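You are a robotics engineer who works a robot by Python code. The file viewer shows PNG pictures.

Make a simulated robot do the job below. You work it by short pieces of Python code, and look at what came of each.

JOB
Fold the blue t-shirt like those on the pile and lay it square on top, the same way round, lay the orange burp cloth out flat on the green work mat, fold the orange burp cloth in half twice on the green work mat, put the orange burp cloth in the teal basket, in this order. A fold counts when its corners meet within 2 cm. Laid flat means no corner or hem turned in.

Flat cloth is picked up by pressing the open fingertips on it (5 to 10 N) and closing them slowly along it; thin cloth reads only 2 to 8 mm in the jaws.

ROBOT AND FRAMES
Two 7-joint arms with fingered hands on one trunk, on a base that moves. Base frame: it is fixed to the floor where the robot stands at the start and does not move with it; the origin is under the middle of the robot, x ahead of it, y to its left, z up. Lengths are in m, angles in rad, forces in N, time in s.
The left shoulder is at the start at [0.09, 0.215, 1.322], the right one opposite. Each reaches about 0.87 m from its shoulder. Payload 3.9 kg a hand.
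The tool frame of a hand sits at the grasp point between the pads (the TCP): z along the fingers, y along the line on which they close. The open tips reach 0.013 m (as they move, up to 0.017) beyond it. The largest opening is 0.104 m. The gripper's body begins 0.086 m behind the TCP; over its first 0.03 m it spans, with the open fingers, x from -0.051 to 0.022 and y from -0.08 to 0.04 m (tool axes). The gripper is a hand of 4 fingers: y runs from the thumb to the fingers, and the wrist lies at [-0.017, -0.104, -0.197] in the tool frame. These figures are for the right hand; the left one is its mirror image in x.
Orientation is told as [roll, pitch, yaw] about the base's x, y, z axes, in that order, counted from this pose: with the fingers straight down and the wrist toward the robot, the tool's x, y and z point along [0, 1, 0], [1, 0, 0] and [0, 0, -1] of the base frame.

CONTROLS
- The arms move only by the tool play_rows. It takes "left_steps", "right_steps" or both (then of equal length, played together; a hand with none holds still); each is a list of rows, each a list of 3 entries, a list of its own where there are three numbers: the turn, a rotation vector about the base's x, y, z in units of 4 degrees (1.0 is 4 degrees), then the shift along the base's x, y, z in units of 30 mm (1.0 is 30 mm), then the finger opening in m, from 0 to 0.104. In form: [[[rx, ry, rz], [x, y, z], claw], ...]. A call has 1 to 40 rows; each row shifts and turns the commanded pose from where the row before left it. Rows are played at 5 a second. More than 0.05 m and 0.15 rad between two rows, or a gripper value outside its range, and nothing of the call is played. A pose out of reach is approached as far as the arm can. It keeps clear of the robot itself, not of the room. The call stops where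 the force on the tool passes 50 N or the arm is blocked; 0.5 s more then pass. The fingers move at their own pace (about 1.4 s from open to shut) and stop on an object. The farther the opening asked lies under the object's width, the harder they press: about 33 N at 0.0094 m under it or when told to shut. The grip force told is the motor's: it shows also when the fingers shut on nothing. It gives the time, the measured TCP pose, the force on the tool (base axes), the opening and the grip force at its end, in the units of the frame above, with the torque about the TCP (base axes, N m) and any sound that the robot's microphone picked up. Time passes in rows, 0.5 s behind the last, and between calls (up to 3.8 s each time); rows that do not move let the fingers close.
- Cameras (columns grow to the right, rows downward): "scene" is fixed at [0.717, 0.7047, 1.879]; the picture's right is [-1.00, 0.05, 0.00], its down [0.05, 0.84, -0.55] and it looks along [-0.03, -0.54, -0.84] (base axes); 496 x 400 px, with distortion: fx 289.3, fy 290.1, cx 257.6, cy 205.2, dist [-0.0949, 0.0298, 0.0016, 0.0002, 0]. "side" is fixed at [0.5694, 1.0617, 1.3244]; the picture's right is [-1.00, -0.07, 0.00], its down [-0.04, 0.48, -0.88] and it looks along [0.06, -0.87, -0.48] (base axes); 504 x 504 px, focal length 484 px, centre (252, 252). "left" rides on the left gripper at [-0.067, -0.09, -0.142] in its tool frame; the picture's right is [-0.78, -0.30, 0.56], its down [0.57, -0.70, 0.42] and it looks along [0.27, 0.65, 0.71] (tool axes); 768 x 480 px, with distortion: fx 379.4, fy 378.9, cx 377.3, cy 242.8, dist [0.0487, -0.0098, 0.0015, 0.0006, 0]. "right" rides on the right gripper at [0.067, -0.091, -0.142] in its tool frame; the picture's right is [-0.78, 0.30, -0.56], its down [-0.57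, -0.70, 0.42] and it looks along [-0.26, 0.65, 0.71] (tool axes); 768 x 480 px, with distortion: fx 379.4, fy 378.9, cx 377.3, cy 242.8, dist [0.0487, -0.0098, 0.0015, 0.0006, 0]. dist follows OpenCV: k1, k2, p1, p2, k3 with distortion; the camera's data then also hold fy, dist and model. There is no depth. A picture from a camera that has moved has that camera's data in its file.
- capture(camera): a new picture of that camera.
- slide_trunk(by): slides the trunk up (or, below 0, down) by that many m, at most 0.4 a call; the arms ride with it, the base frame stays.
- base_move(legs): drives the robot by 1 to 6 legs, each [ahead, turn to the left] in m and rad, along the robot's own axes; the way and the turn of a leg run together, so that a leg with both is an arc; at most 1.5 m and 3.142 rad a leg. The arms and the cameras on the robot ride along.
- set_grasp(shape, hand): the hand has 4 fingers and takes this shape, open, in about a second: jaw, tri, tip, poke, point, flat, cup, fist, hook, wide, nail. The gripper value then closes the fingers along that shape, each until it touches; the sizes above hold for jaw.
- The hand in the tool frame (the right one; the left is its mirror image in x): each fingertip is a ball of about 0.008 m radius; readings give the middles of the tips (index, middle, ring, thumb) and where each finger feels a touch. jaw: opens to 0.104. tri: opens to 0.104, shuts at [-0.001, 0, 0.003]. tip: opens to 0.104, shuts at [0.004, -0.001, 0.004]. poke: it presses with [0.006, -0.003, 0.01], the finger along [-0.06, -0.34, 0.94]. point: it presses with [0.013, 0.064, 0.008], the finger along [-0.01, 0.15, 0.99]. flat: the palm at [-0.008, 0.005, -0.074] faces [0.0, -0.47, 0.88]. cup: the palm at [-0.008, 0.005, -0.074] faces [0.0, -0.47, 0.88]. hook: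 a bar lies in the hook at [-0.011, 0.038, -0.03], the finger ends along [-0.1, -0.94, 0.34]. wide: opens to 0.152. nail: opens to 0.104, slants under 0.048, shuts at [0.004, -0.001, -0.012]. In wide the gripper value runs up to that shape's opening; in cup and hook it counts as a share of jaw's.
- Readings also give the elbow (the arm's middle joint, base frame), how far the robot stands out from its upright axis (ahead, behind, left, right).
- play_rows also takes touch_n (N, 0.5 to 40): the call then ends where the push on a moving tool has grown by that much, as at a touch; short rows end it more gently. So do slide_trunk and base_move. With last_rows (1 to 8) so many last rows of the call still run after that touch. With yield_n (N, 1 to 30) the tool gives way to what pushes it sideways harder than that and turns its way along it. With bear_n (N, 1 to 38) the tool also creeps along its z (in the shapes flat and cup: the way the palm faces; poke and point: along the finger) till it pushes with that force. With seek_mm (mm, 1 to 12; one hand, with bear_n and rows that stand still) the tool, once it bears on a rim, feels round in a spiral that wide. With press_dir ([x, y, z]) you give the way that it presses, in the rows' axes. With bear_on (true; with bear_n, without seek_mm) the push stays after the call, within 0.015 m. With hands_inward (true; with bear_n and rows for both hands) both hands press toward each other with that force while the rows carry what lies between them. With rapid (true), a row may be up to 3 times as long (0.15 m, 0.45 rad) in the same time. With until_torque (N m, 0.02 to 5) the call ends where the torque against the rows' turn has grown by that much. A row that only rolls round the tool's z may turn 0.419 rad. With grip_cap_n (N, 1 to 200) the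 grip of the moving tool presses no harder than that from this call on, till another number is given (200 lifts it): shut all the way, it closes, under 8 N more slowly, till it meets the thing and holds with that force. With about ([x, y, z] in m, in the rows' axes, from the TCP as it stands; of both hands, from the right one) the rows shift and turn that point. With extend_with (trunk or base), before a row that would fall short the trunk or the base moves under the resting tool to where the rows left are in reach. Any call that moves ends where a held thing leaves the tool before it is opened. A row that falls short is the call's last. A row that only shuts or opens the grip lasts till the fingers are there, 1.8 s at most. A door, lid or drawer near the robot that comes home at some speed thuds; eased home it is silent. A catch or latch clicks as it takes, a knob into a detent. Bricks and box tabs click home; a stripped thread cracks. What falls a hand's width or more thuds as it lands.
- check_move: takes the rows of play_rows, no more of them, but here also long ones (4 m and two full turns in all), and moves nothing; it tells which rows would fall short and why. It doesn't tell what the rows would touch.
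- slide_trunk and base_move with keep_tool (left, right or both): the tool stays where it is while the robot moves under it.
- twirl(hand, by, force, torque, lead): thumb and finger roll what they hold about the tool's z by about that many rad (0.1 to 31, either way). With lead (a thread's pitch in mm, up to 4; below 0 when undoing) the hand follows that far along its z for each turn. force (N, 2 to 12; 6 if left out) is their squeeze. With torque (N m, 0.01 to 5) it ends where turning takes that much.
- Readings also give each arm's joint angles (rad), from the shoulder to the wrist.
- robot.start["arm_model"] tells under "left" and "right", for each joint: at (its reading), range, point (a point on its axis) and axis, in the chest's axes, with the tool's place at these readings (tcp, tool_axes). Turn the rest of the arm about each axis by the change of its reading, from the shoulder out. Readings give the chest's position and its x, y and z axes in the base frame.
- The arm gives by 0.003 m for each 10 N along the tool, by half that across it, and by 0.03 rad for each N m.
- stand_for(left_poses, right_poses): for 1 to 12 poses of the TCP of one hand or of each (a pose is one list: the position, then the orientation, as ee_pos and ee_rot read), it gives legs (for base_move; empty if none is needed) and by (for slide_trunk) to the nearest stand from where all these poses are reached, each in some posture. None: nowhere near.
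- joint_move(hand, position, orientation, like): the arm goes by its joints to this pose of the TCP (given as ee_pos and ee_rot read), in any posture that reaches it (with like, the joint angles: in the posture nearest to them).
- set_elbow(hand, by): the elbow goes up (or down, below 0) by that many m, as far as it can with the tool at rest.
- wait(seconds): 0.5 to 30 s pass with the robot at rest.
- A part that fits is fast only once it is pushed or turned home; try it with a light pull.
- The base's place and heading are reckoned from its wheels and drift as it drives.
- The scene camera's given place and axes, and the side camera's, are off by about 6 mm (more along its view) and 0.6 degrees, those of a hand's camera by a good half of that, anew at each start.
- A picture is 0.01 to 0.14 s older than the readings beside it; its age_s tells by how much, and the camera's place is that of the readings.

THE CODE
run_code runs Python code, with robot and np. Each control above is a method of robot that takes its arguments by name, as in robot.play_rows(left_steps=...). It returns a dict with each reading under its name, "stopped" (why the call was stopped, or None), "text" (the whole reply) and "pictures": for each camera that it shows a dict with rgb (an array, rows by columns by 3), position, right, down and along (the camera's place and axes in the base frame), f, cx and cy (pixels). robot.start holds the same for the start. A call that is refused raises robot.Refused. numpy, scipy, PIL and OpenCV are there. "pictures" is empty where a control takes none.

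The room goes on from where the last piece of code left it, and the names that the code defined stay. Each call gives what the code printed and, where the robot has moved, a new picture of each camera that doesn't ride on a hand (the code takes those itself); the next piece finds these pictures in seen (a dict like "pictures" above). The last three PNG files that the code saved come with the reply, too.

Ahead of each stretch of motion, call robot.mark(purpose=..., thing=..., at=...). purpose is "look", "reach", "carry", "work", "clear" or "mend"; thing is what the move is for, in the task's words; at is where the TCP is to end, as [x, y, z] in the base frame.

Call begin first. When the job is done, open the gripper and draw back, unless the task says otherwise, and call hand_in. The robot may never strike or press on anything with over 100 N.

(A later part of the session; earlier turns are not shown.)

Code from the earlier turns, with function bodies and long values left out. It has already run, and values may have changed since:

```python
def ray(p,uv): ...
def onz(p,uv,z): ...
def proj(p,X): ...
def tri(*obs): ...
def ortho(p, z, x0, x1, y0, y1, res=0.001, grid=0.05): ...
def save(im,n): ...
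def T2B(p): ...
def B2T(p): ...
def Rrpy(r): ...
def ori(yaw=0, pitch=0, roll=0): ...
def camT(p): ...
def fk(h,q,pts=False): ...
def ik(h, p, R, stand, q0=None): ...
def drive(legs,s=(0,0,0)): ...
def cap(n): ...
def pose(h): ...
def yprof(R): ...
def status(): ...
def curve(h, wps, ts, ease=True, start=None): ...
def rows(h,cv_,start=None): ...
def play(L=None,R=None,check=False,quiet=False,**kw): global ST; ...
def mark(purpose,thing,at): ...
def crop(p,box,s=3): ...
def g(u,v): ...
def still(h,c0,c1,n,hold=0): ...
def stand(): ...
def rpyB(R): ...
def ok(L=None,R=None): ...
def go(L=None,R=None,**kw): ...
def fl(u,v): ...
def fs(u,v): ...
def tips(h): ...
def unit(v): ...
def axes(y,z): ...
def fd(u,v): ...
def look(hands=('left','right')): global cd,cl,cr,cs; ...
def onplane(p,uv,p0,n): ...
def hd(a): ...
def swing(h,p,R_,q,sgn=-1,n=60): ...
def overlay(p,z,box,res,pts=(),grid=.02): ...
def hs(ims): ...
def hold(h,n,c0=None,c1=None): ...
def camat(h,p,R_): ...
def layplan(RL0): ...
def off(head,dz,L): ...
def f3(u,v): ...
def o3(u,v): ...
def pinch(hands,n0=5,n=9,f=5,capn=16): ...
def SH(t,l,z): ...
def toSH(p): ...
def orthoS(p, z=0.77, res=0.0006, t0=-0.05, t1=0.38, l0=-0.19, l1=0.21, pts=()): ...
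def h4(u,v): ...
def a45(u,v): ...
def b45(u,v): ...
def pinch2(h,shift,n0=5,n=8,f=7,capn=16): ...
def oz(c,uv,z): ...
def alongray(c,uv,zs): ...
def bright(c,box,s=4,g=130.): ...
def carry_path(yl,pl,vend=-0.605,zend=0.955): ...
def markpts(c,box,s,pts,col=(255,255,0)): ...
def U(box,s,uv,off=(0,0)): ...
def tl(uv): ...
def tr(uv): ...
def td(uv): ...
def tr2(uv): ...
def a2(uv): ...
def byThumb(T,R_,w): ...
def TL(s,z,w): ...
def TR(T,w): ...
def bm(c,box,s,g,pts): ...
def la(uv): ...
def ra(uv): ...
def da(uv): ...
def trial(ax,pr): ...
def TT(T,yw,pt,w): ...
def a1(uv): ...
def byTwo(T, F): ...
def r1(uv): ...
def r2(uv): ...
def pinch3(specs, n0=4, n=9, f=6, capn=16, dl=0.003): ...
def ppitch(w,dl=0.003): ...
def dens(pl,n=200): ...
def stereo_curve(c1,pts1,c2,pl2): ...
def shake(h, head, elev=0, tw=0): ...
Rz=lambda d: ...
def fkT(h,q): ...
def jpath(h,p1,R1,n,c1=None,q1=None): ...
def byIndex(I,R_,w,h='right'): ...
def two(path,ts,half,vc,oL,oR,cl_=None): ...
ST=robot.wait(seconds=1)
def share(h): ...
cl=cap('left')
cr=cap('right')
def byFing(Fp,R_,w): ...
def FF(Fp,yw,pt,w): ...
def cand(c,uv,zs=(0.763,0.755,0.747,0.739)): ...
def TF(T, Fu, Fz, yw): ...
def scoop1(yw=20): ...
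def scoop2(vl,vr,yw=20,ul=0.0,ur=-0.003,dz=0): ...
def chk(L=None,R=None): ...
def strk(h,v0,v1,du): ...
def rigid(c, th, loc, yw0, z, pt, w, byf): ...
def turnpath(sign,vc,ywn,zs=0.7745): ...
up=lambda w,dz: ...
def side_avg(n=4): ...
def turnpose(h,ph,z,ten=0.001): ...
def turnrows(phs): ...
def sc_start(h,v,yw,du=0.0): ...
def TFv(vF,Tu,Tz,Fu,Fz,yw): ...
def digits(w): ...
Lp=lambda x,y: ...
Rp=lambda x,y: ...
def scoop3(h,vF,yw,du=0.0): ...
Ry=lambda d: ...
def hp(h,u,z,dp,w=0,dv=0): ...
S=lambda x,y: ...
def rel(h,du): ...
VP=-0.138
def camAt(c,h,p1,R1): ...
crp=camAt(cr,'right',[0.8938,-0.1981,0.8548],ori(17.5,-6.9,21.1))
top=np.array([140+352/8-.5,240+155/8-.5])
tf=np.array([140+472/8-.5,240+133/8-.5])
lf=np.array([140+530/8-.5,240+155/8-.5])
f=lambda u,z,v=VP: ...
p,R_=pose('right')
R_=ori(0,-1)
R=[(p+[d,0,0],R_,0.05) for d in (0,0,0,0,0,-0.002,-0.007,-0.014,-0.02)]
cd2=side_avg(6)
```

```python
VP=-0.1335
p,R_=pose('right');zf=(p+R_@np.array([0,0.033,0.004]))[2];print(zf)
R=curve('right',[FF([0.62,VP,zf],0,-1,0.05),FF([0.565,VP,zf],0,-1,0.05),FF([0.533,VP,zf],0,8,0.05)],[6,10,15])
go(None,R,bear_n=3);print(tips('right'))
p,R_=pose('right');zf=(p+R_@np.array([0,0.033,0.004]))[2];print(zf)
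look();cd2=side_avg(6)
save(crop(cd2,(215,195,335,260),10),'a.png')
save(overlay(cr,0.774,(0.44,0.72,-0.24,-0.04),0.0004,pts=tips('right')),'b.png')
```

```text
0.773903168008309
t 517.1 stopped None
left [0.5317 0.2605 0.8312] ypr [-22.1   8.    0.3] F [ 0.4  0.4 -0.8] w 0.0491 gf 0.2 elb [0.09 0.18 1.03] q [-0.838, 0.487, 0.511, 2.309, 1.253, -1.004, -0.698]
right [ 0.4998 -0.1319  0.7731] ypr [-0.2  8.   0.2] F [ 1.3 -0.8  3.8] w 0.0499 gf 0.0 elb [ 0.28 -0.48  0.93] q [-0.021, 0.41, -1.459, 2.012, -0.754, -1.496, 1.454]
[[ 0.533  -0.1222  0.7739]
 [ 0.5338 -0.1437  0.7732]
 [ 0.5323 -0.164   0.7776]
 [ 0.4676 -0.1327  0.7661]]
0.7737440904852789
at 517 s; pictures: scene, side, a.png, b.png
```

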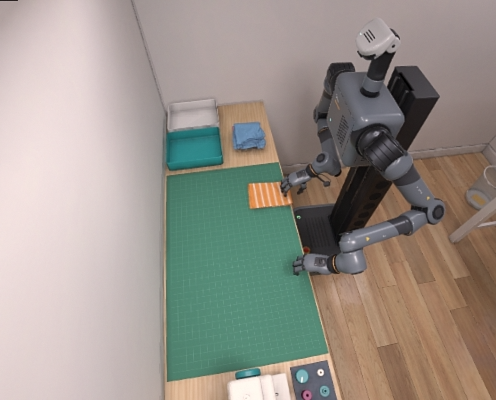

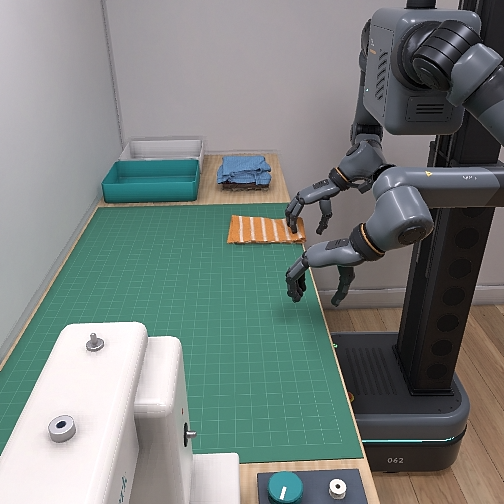

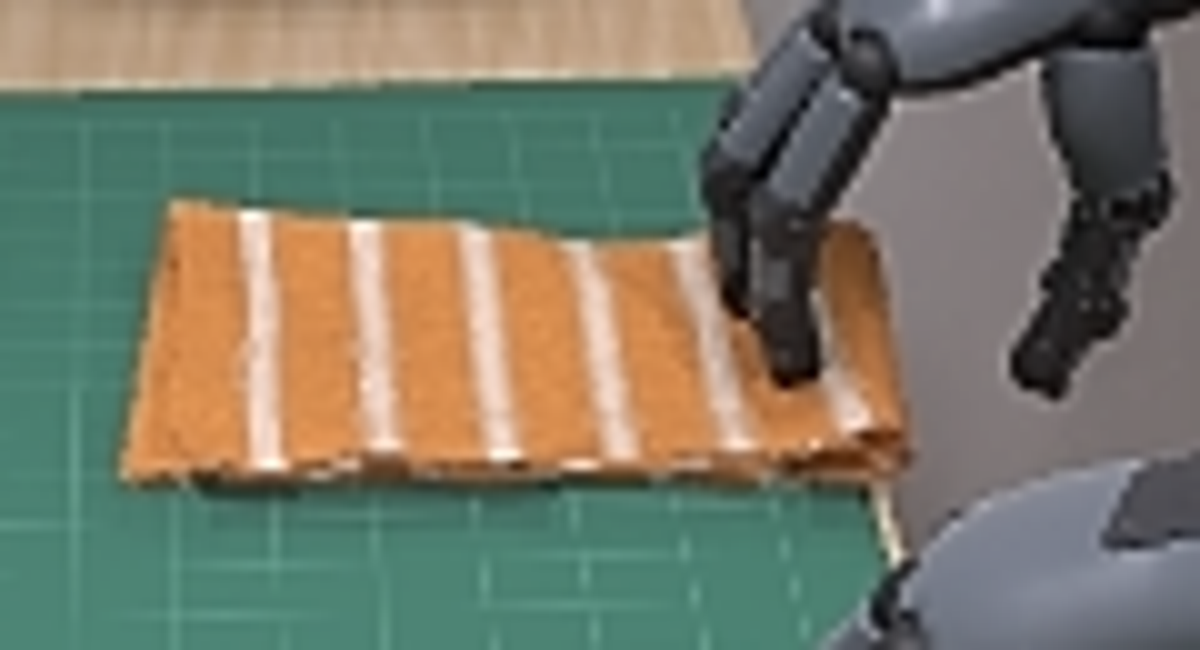

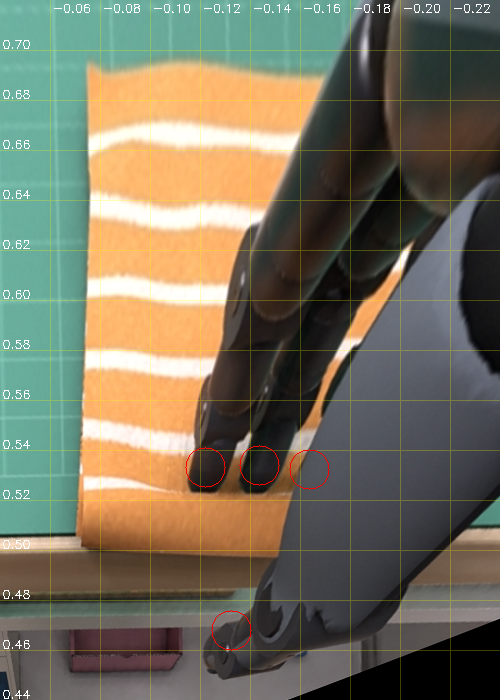

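```python
Rf=ori(0,50);c=(byThumb([0.5035,VP,0.7635],Rf,0),Rf,0)
wps=[FF([0.527,VP,0.7742],0,32,0.047),TF([0.496,VP,0.737],0.523,0.7742,0),TF([0.5025,VP,0.752],0.5205,0.7745,0),c,c,(c[0]+[0.004,0,0.02],ori(0,45),0)]
for w in wps: print(yprof(w[1]),round(w[2],3),*[x.round(3) for x in digits(w)])
R=curve('right',wps,[5,9,13,16,19,23])
mark('reach','orange burp cloth',c[0])
go(None,R,grip_cap_n=18)
look();cd2=side_avg(6)
save(crop(cd2,(215,190,335,255),10),'a.png')
save(bright(cr,(200,160,560,420),3.5,200),'b.png');print(tips('right'))
```

```text
[ 0. 32.  0.] 0.047 [ 0.473 -0.134  0.743] [ 0.527 -0.134  0.774]
[ 0.  55.9  0. ] 0.03 [ 0.496 -0.134  0.737] [ 0.523 -0.134  0.774]
[ 0.  54.3  0. ] 0.013 [ 0.502 -0.134  0.752] [ 0.521 -0.134  0.774]
[ 0. 50.  0.] 0 [ 0.503 -0.134  0.764] [ 0.515 -0.134  0.774]
[ 0. 50.  0.] 0 [ 0.503 -0.134  0.764] [ 0.515 -0.134  0.774]
[ 0. 45.  0.] 0 [ 0.507 -0.134  0.784] [ 0.52  -0.134  0.794]
t 522.2 stopped None
left [0.5317 0.2606 0.8311] ypr [-22.1   8.    0.2] F [ 0.6  0.4 -0.4] w 0.0491 gf 0.1 elb [0.09 0.18 1.03] q [-0.838, 0.487, 0.511, 2.309, 1.251, -1.002, -0.698]
right [ 0.5094 -0.1356  0.7901] ypr [ 0.5 44.6 -0.3] F [-0.5 -1.1 -0.6] w 0.0001 gf 18.3 elb [ 0.3  -0.48  0.93] q [0.047, 0.429, -1.616, 1.689, -1.401, -1.541, 1.876]
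[[ 0.516  -0.129   0.7902]
 [ 0.5162 -0.1465  0.7914]
 [ 0.5104 -0.1642  0.7911]
 [ 0.5036 -0.1349  0.7798]]
at 522 s; pictures: scene, side, a.png, b.png
```

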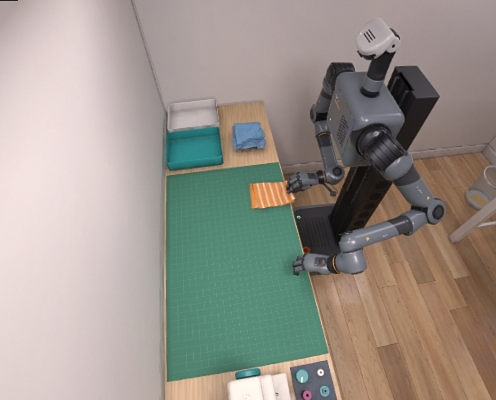

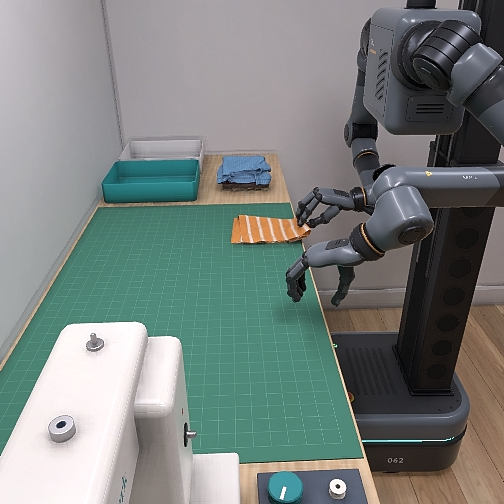

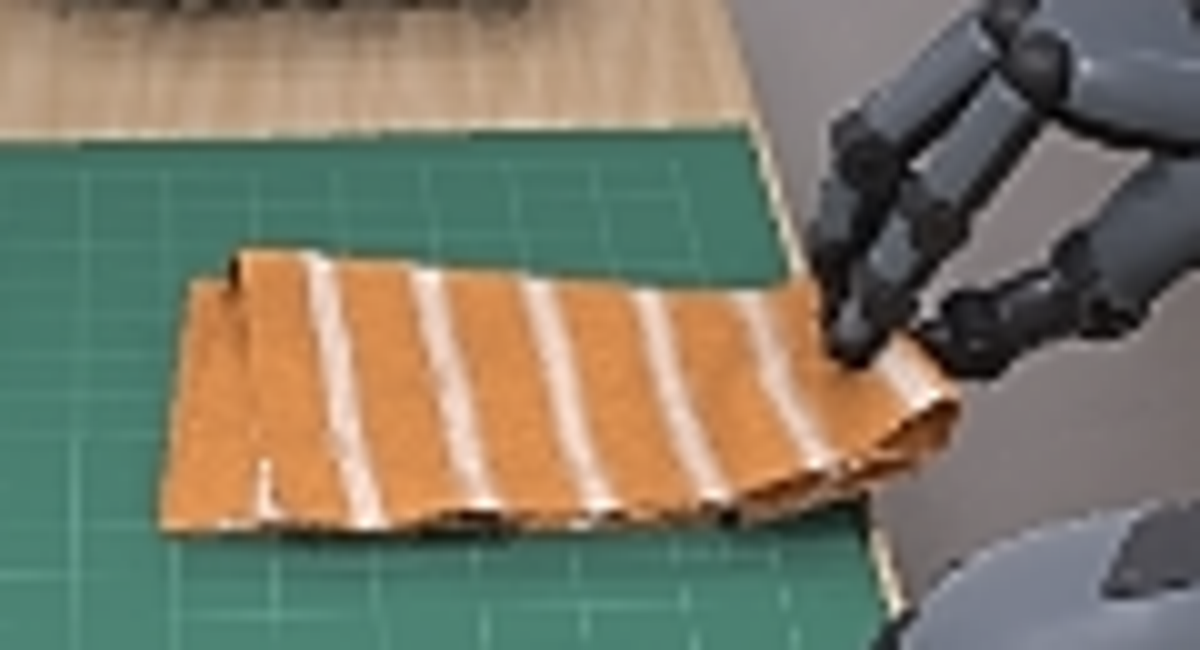

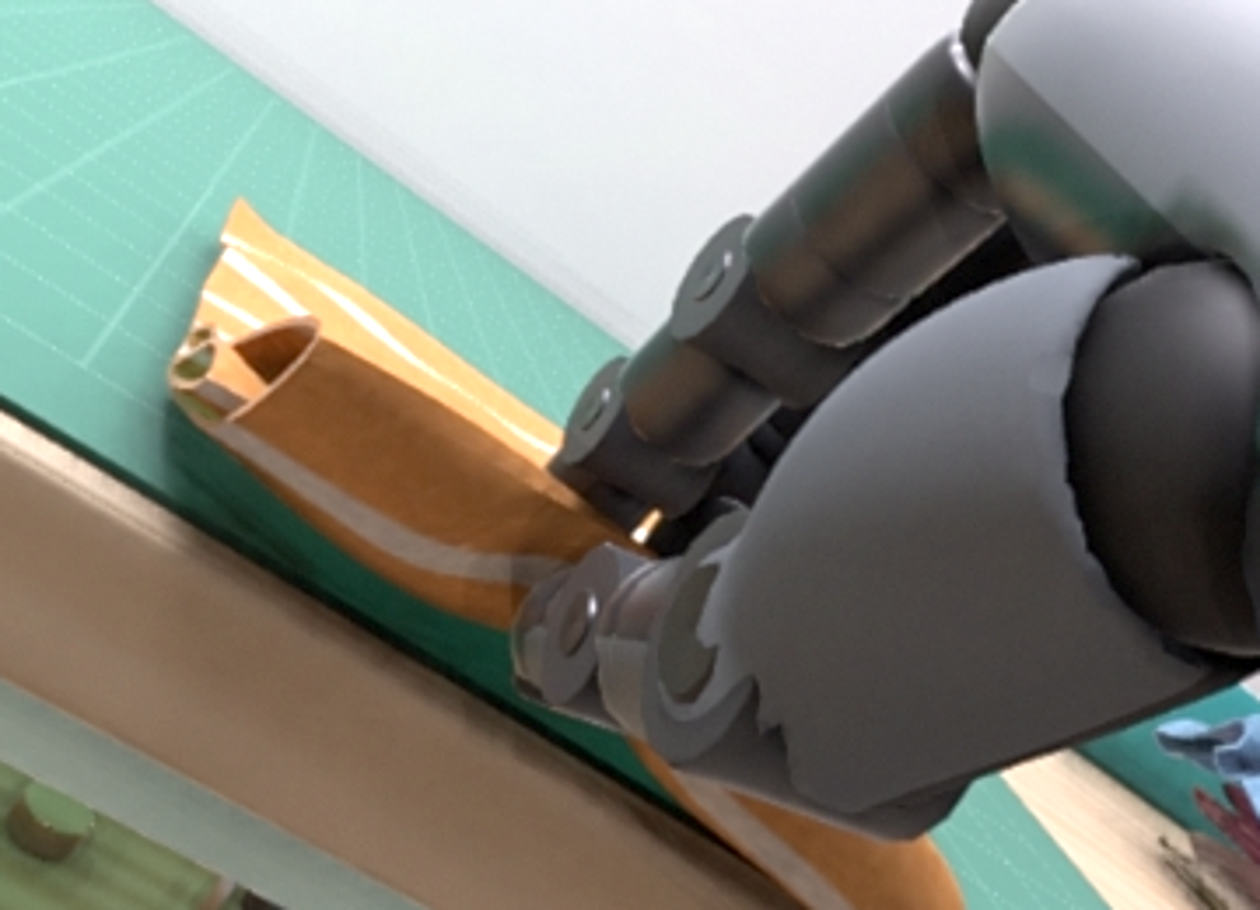

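```python
cd2=side_avg(12)
save(np.vstack([crop(cd2,(226,208,276,250),24)]),'a.png')
save(crop(cd2,(272,212,322,254),24),'c.png')
save(bright(cr,(235,205,335,295),11,220),'b.png')
print(ST['text'][-900:])
```

```text
.0006, -0.0338, 0.0027]]
left_joint angles: [-0.838, 0.487, 0.511, 2.309, 1.251, -1.002, -0.698]
left_elbow: [0.0719, 0.1919, 1.0349]
right_ee_pos: [0.521, -0.0799, 0.7901]
right_ee_rot: [-0.006, -0.779, 0.117]
right_force: [-0.4, -1.2, -0.6]
right_torque: [0.01, 0.01, -0.02]
right_grip_width: 0.0001
right_gripper_force: 18.3
right_shape: jaw
right_fingertips: [[0.0066, 0.0048, 0.0046], [-0.0109, 0.0057, 0.0039], [-0.0286, 0.0013, 0.0], [0.0008, -0.0113, 0.0033]]
right_joint angles: [0.047, 0.429, -1.616, 1.689, -1.401, -1.541, 1.876]
right_elbow: [0.3458, -0.4486, 0.9316]
right joints allow a turn about the tool's z of: [1.571, -4.189]
trunk travel left (down, up): [-0.659, 0.281]
robot x, y, heading: [0.2386, -0.145, 0.077]
stands out: [0.366, 0.241, 0.548, 0.378]
chest position: [0.2369, -0.1431, 1.2044]
chest axes: [[0.997, 0.0777, 0.0], [-0.0777, 0.997, -0.0001], [0.0, 0.0001, 1.0]]
at 522 s; pictures: a.png, c.png, b.png
```

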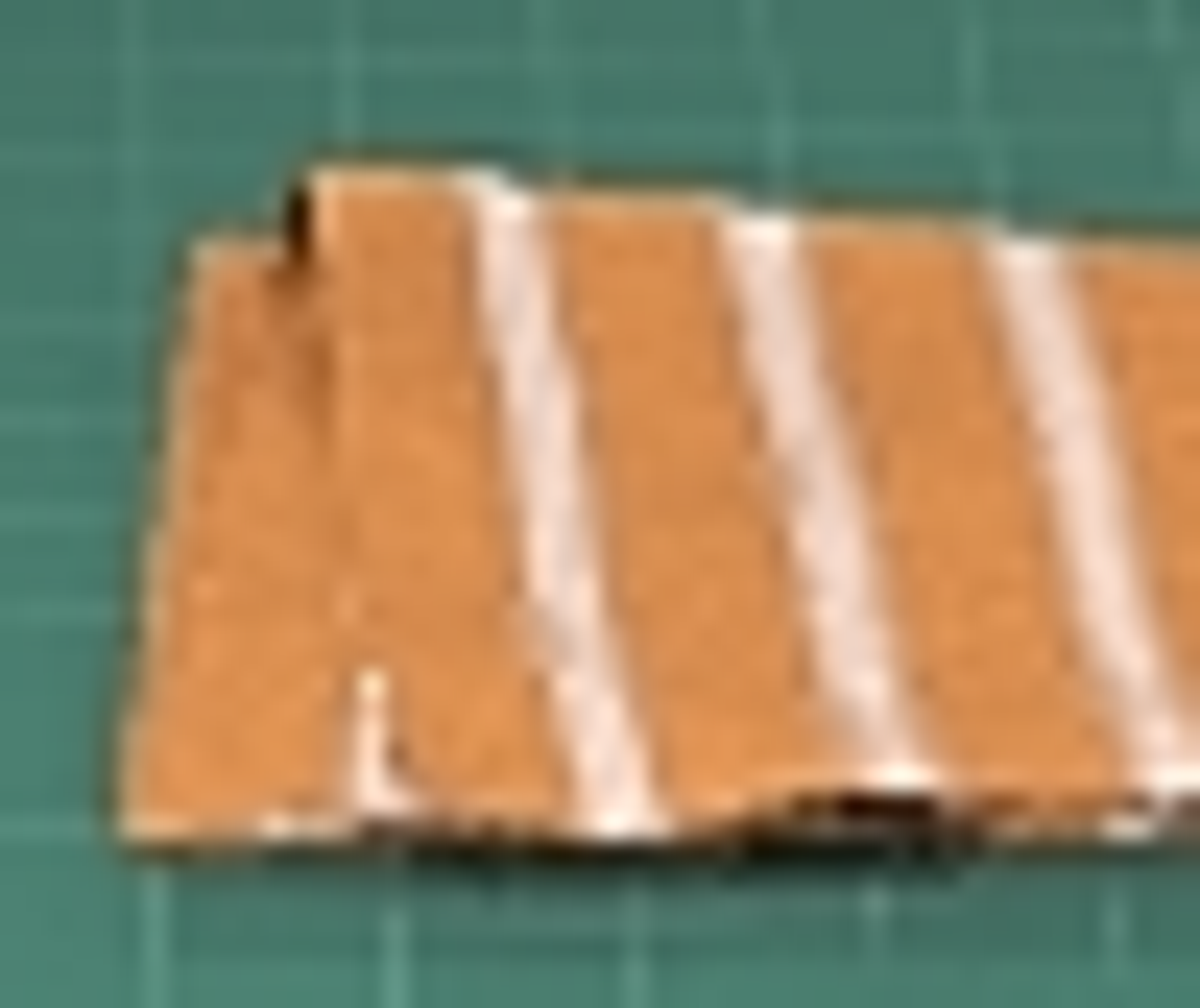

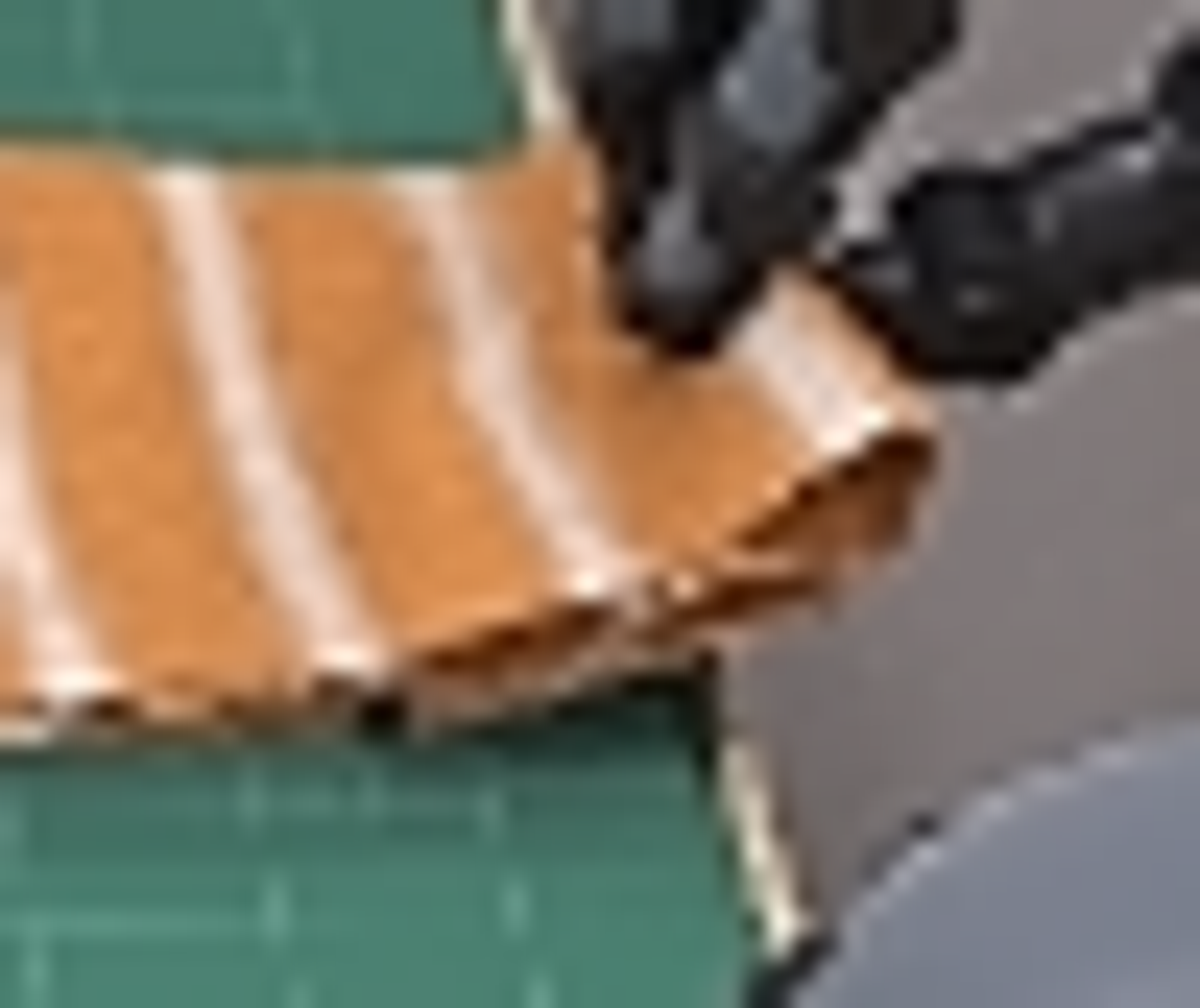

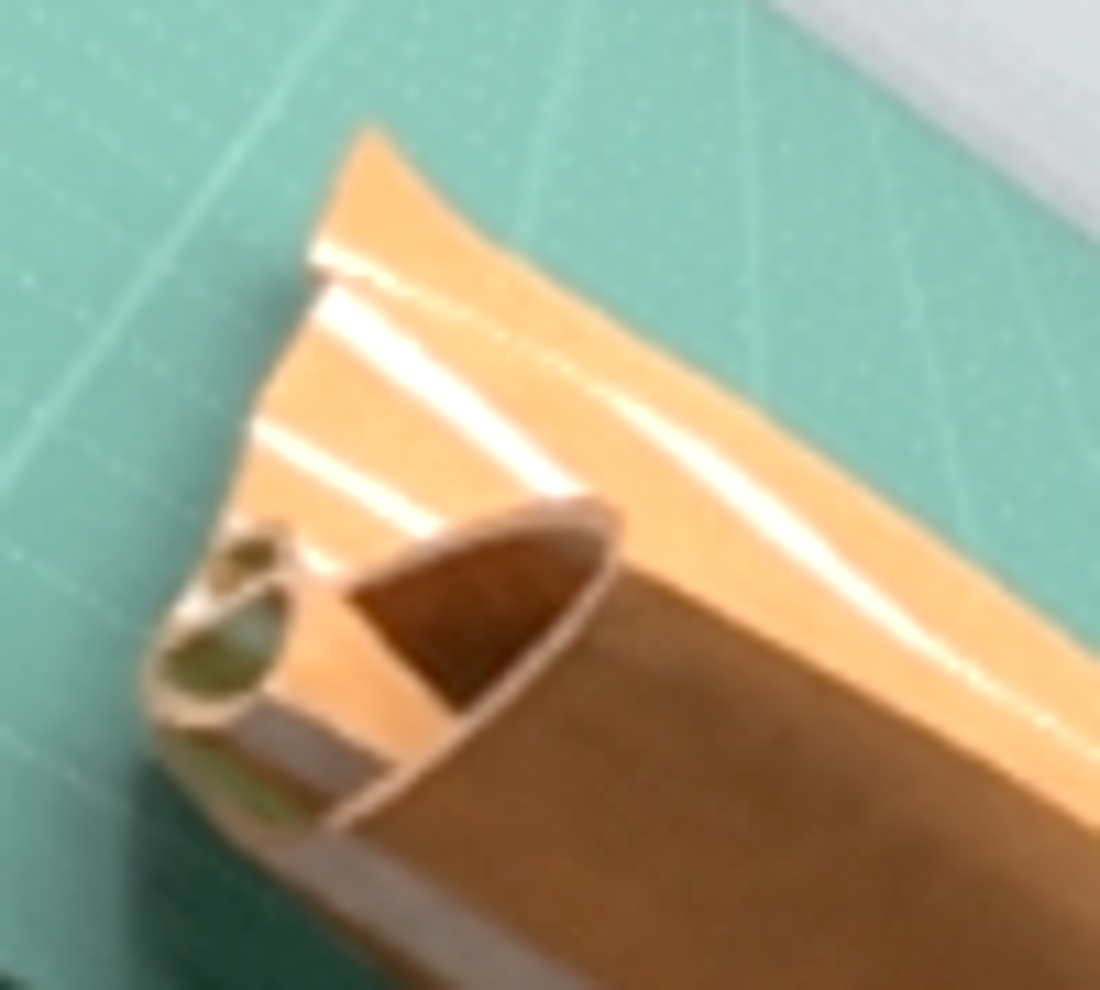

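```python
print(proj(cl,[[0.68,-0.07,0.77],[0.52,-0.07,0.77]]))
save(cl['rgb'],'a.png')
ims=[cap('scene') for _ in range(12)];cs2=dict(ims[0]);cs2['rgb']=np.mean([i['rgb'].astype(float) for i in ims],0).astype(np.uint8)
save(crop(cs2,(243,172,303,217),20),'b.png')
a=crop(cd2,(226,208,276,250),24).astype(float);g=a[...,0]
save(np.clip((g-150)*255/90,0,255).astype(np.uint8),'c.png')
```

```text
[[573.8719 -35.4761]
 [843.6151 -97.112 ]]
at 522 s; pictures: a.png, b.png, c.png
```

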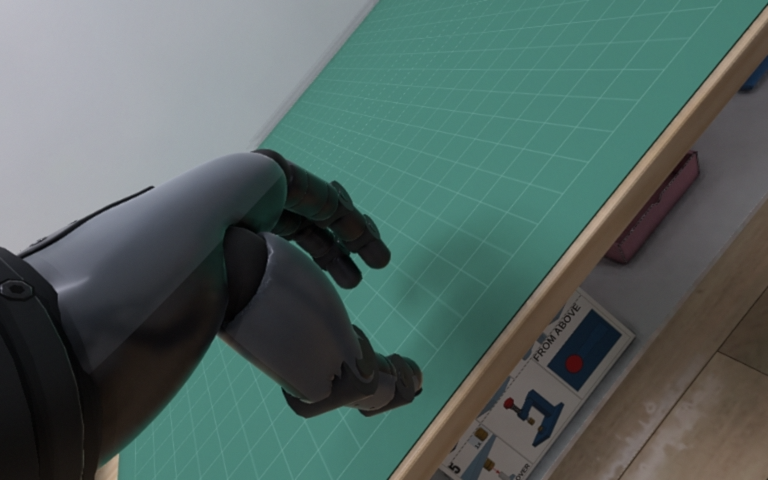

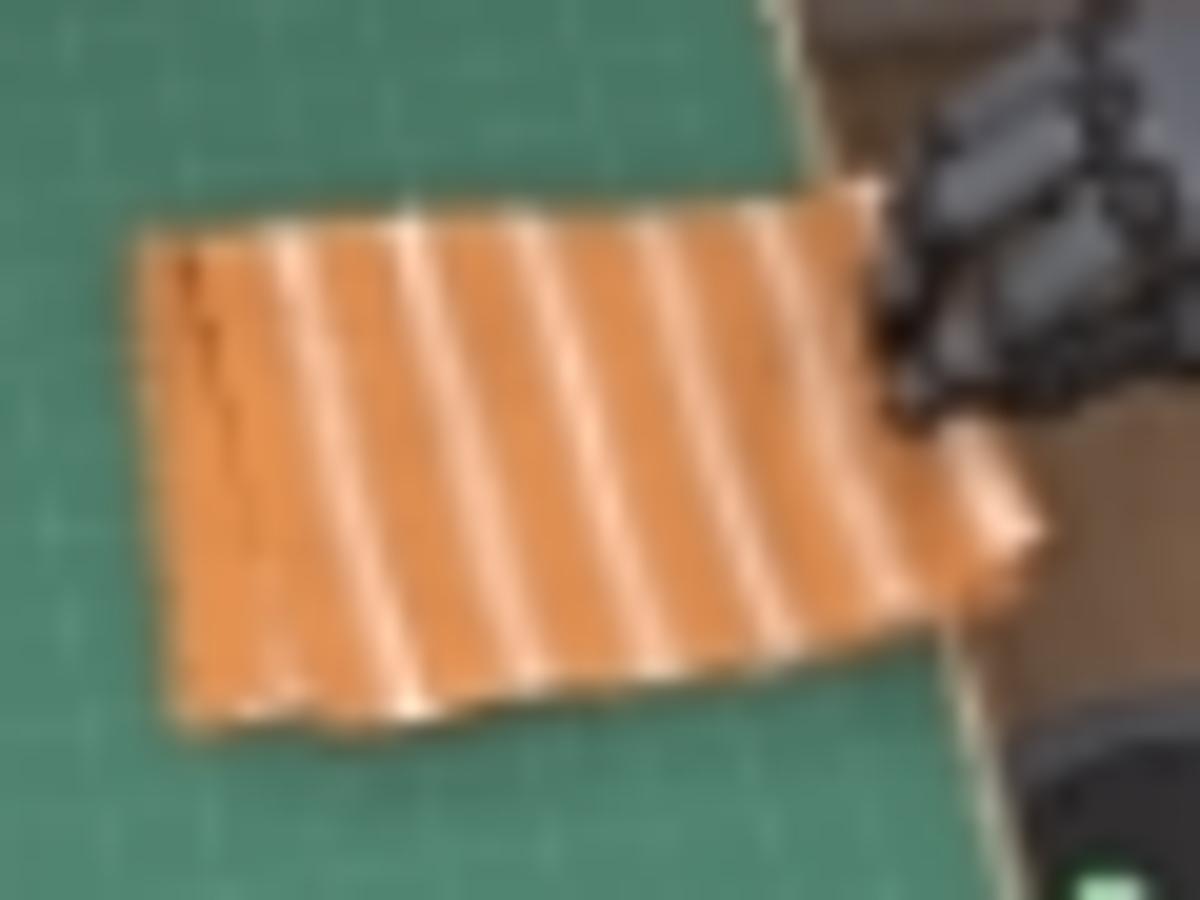

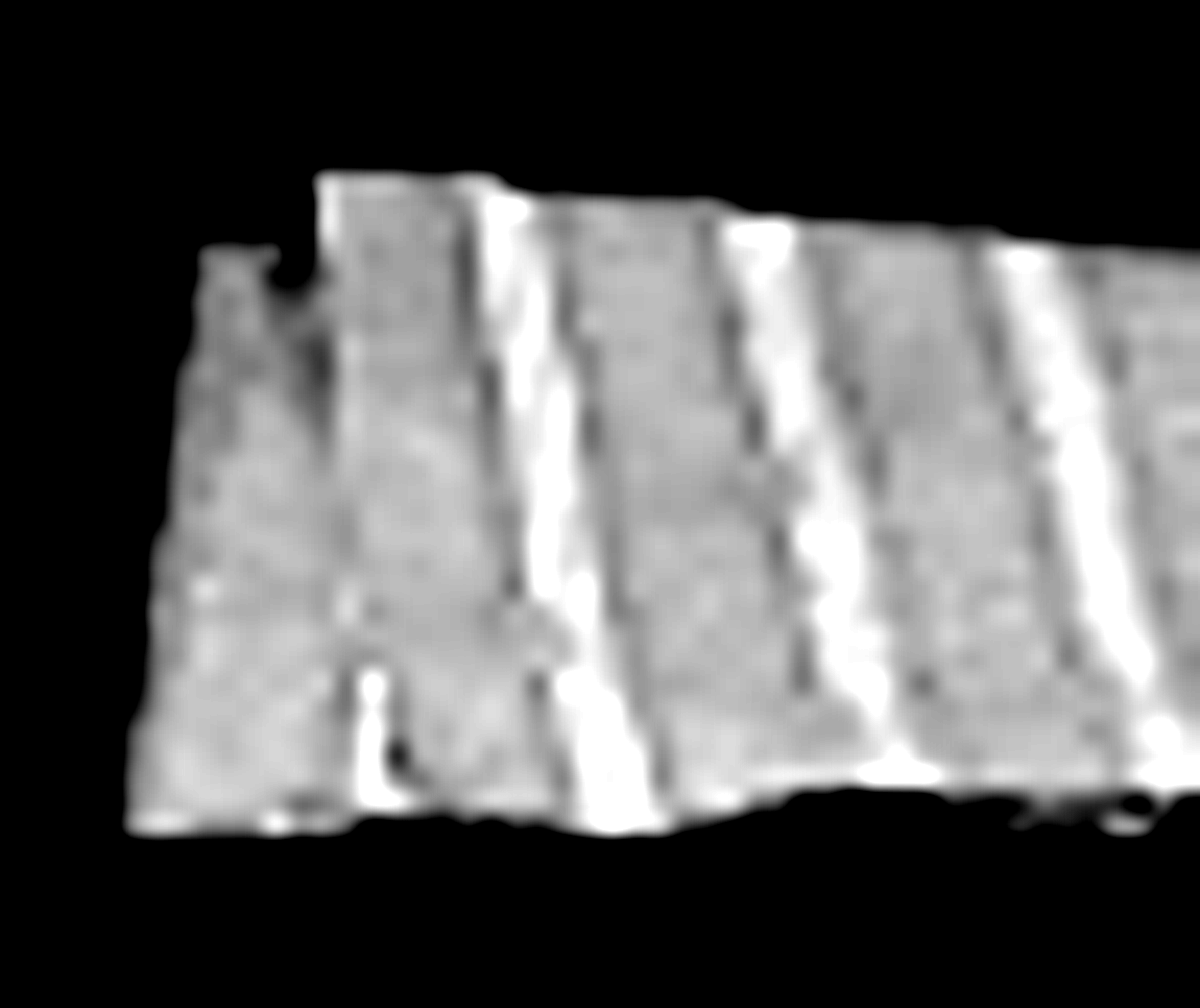

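```python
VP=-0.135
Rf=ori(0,48);c=(byThumb([0.5035,VP,0.7655],Rf,0),Rf,0)
wps=[c,TF([0.501,VP,0.762],0.522,0.778,0),TF([0.498,VP,0.760],0.530,0.7795,0),TF([0.497,VP,0.758],0.534,0.7795,0)]
for w in wps: print(yprof(w[1]),round(w[2],3),*[x.round(3) for x in digits(w)])
R=curve('right',wps,[3,7,11,13])
mark('mend','orange burp cloth',wps[-1][0])
go(None,R)
def scene_avg(n=8):
    ims=[cap('scene') for _ in range(n)];c=dict(ims[0]);c['rgb']=np.mean([i['rgb'].astype(float) for i in ims],0).astype(np.uint8);return c
look();cd2=side_avg(8);cs2=scene_avg()
save(crop(cd2,(222,205,322,252),14),'a.png')
save(bright(cr,(200,160,500,380),4,210),'b.png');save(crop(cs2,(243,172,303,217),16),'c.png');print(tips('right'))
```

```text
[ 0. 48.  0.] 0 [ 0.503 -0.135  0.766] [ 0.516 -0.135  0.776]
[ 0.  40.6  0. ] 0.01 [ 0.501 -0.135  0.762] [ 0.522 -0.135  0.778]
[ 0.  33.7  0. ] 0.021 [ 0.498 -0.135  0.76 ] [ 0.53  -0.135  0.779]
[ 0.  32.2  0. ] 0.027 [ 0.497 -0.135  0.758] [ 0.534 -0.135  0.779]
t 525.4 stopped None
left [0.5317 0.2606 0.8311] ypr [-22.1   8.    0.2] F [-0.3  0.5  0. ] w 0.0491 gf 0.0 elb [0.09 0.18 1.03] q [-0.838, 0.487, 0.51, 2.309, 1.251, -1.002, -0.698]
right [ 0.5143 -0.1343  0.7717] ypr [-0.1 32.   0.1] F [-1.2 -0.4 -0.3] w 0.0269 gf 0.1 elb [ 0.29 -0.49  0.93] q [0.024, 0.438, -1.564, 1.782, -1.192, -1.457, 1.772]
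[[ 0.5349 -0.1249  0.78  ]
 [ 0.5342 -0.1452  0.7792]
 [ 0.5331 -0.1649  0.7825]
 [ 0.4972 -0.1343  0.7576]]
at 525 s; pictures: scene, side, a.png, b.png, c.png
```

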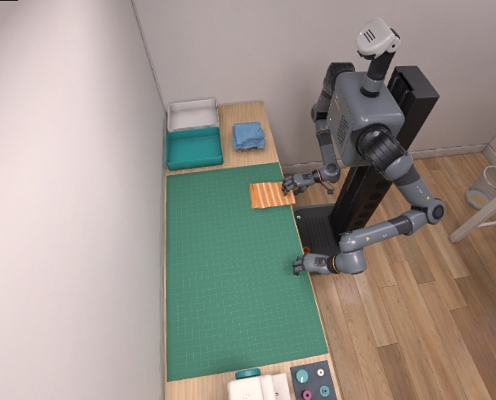

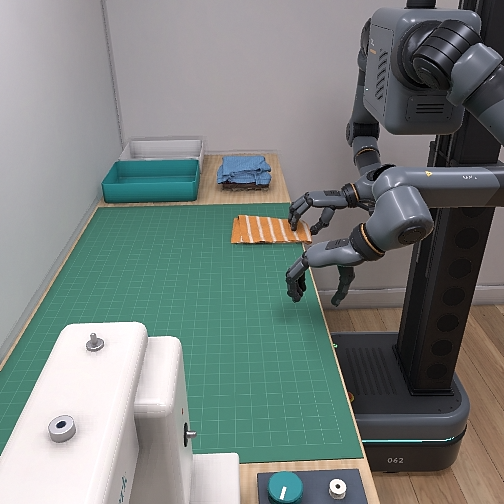

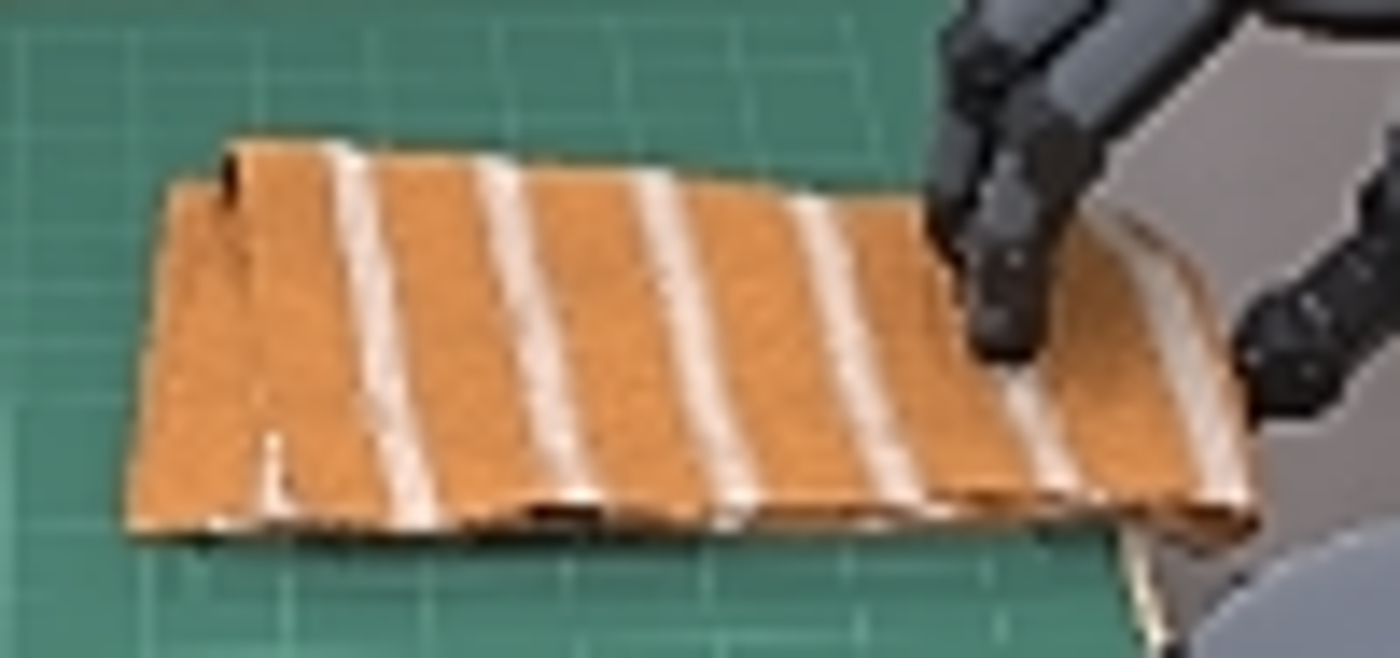

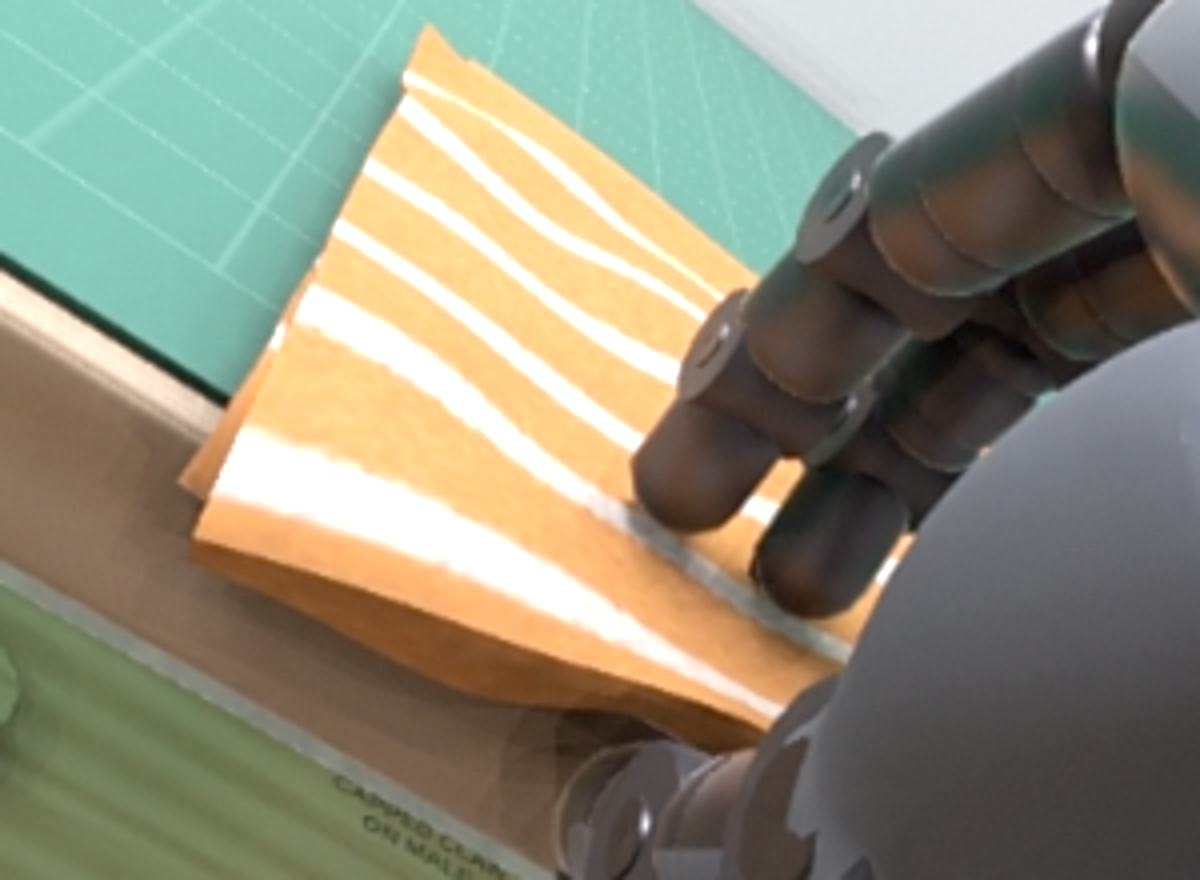

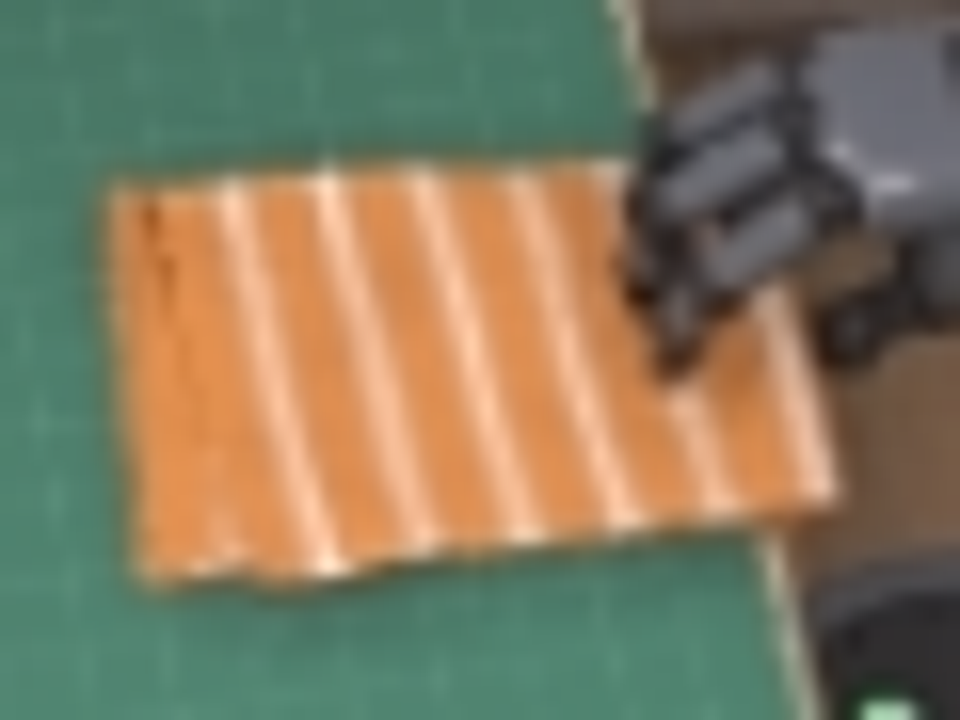

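```python
print(oz(cs2,np.array([243+300/20-.5,172+725/20-.5]),0.774),oz(cs2,np.array([243+175/20-.5,172+725/20-.5]),0.767),oz(cd2,np.array([222+128/14-.5,205+530/14-.5]),0.766))
VS=-0.092
wps=[FF([0.534,-0.133,0.790],0,28,0.05),FF([0.545,-0.125,0.803],3,4,0.05),FF([0.61,VS-0.003,0.80],8,-8,0.04),FF([0.628,VS,0.786],8,-8,0.035),FF([0.630,VS,0.7775],8,-8,0.035)]
R=curve('right',wps,[3,8,13,16,18])
for r in R: print(*[x.round(3) for x in digits(r)])
print(chk(None,R))
```

```text
[ 0.6755 -0.0728  0.774 ] [ 0.7029 -0.0818  0.767 ] [ 0.6961 -0.0748  0.766 ]
[ 0.491 -0.134  0.758] [ 0.535 -0.134  0.782]
[ 0.482 -0.134  0.759] [ 0.533 -0.134  0.786]
[ 0.475 -0.133  0.761] [ 0.534 -0.133  0.79 ]
[ 0.474 -0.132  0.767] [ 0.535 -0.132  0.793]
[ 0.474 -0.132  0.776] [ 0.537 -0.131  0.796]
[ 0.475 -0.131  0.786] [ 0.539 -0.129  0.8  ]
[ 0.477 -0.13   0.795] [ 0.542 -0.127  0.802]
[ 0.479 -0.128  0.8  ] [ 0.545 -0.125  0.803]
[ 0.488 -0.125  0.803] [ 0.552 -0.12   0.802]
[ 0.504 -0.119  0.806] [ 0.566 -0.113  0.801]
[ 0.523 -0.112  0.808] [ 0.582 -0.105  0.801]
[ 0.542 -0.106  0.809] [ 0.598 -0.099  0.8  ]
[ 0.555 -0.103  0.81 ] [ 0.61  -0.095  0.8  ]
[ 0.565 -0.101  0.807] [ 0.618 -0.093  0.797]
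[ 0.573 -0.1    0.801] [ 0.625 -0.092  0.792]
[ 0.578 -0.099  0.795] [ 0.628 -0.092  0.786]
[ 0.58  -0.099  0.79 ] [ 0.629 -0.092  0.781]
[ 0.58  -0.099  0.787] [ 0.63  -0.092  0.778]
every row is in reach
at 525 s; pictures: scene, side
```

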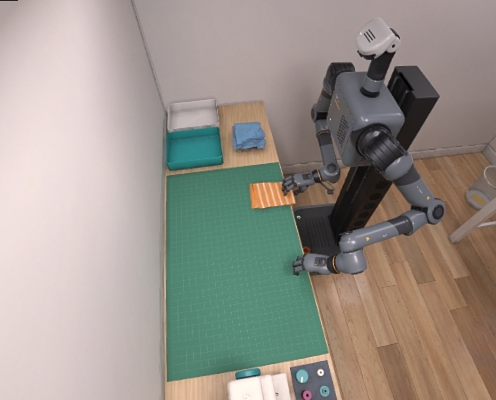

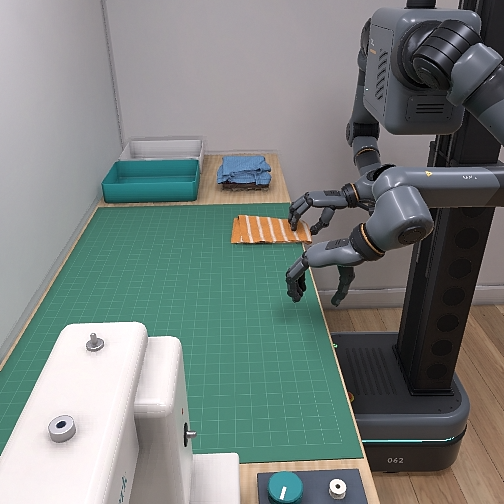

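```python
VS=-0.096
wps=[FF([0.534,-0.133,0.790],0,28,0.052),FF([0.545,-0.125,0.803],3,4,0.052),FF([0.62,VS-0.003,0.80],8,-8,0.04),FF([0.640,VS,0.786],8,-8,0.035),FF([0.642,VS,0.7775],8,-8,0.035)]
R=curve('right',wps,[3,8,13,16,18])
mark('mend','orange burp cloth',wps[-1][0])
go(None,R)
def show(box=(222,205,322,252),ob=(0.48,0.74,-0.22,-0.04)):
    global cd2,cs2
    look();cd2=side_avg(8)
    save(crop(cd2,box,14),'a.png')
    save(hs([overlay(cr,0.774,ob,0.0003,pts=tips('right')),bright(cr,(220,100,440,330),3.6,235)]),'b.png');print(tips('right'))
show()
```

```text
t 529.3 stopped None
left [0.5317 0.2606 0.831 ] ypr [-22.1   8.    0.2] F [0.5 0.3 0.3] w 0.0491 gf 0.1 elb [0.09 0.18 1.03] q [-0.838, 0.487, 0.51, 2.309, 1.251, -1.002, -0.698]
right [ 0.6174 -0.0975  0.7843] ypr [ 8.2 -8.  -0.2] F [-0.9 -0.   0.1] w 0.0363 gf 0.0 elb [ 0.37 -0.42  0.93] q [0.26, 0.188, -1.136, 1.848, -0.133, -1.522, 1.058]
[[ 0.64   -0.0854  0.7773]
 [ 0.643  -0.1047  0.7769]
 [ 0.6474 -0.1252  0.7801]
 [ 0.5916 -0.1016  0.7859]]
at 529 s; pictures: scene, side, a.png, b.png
```

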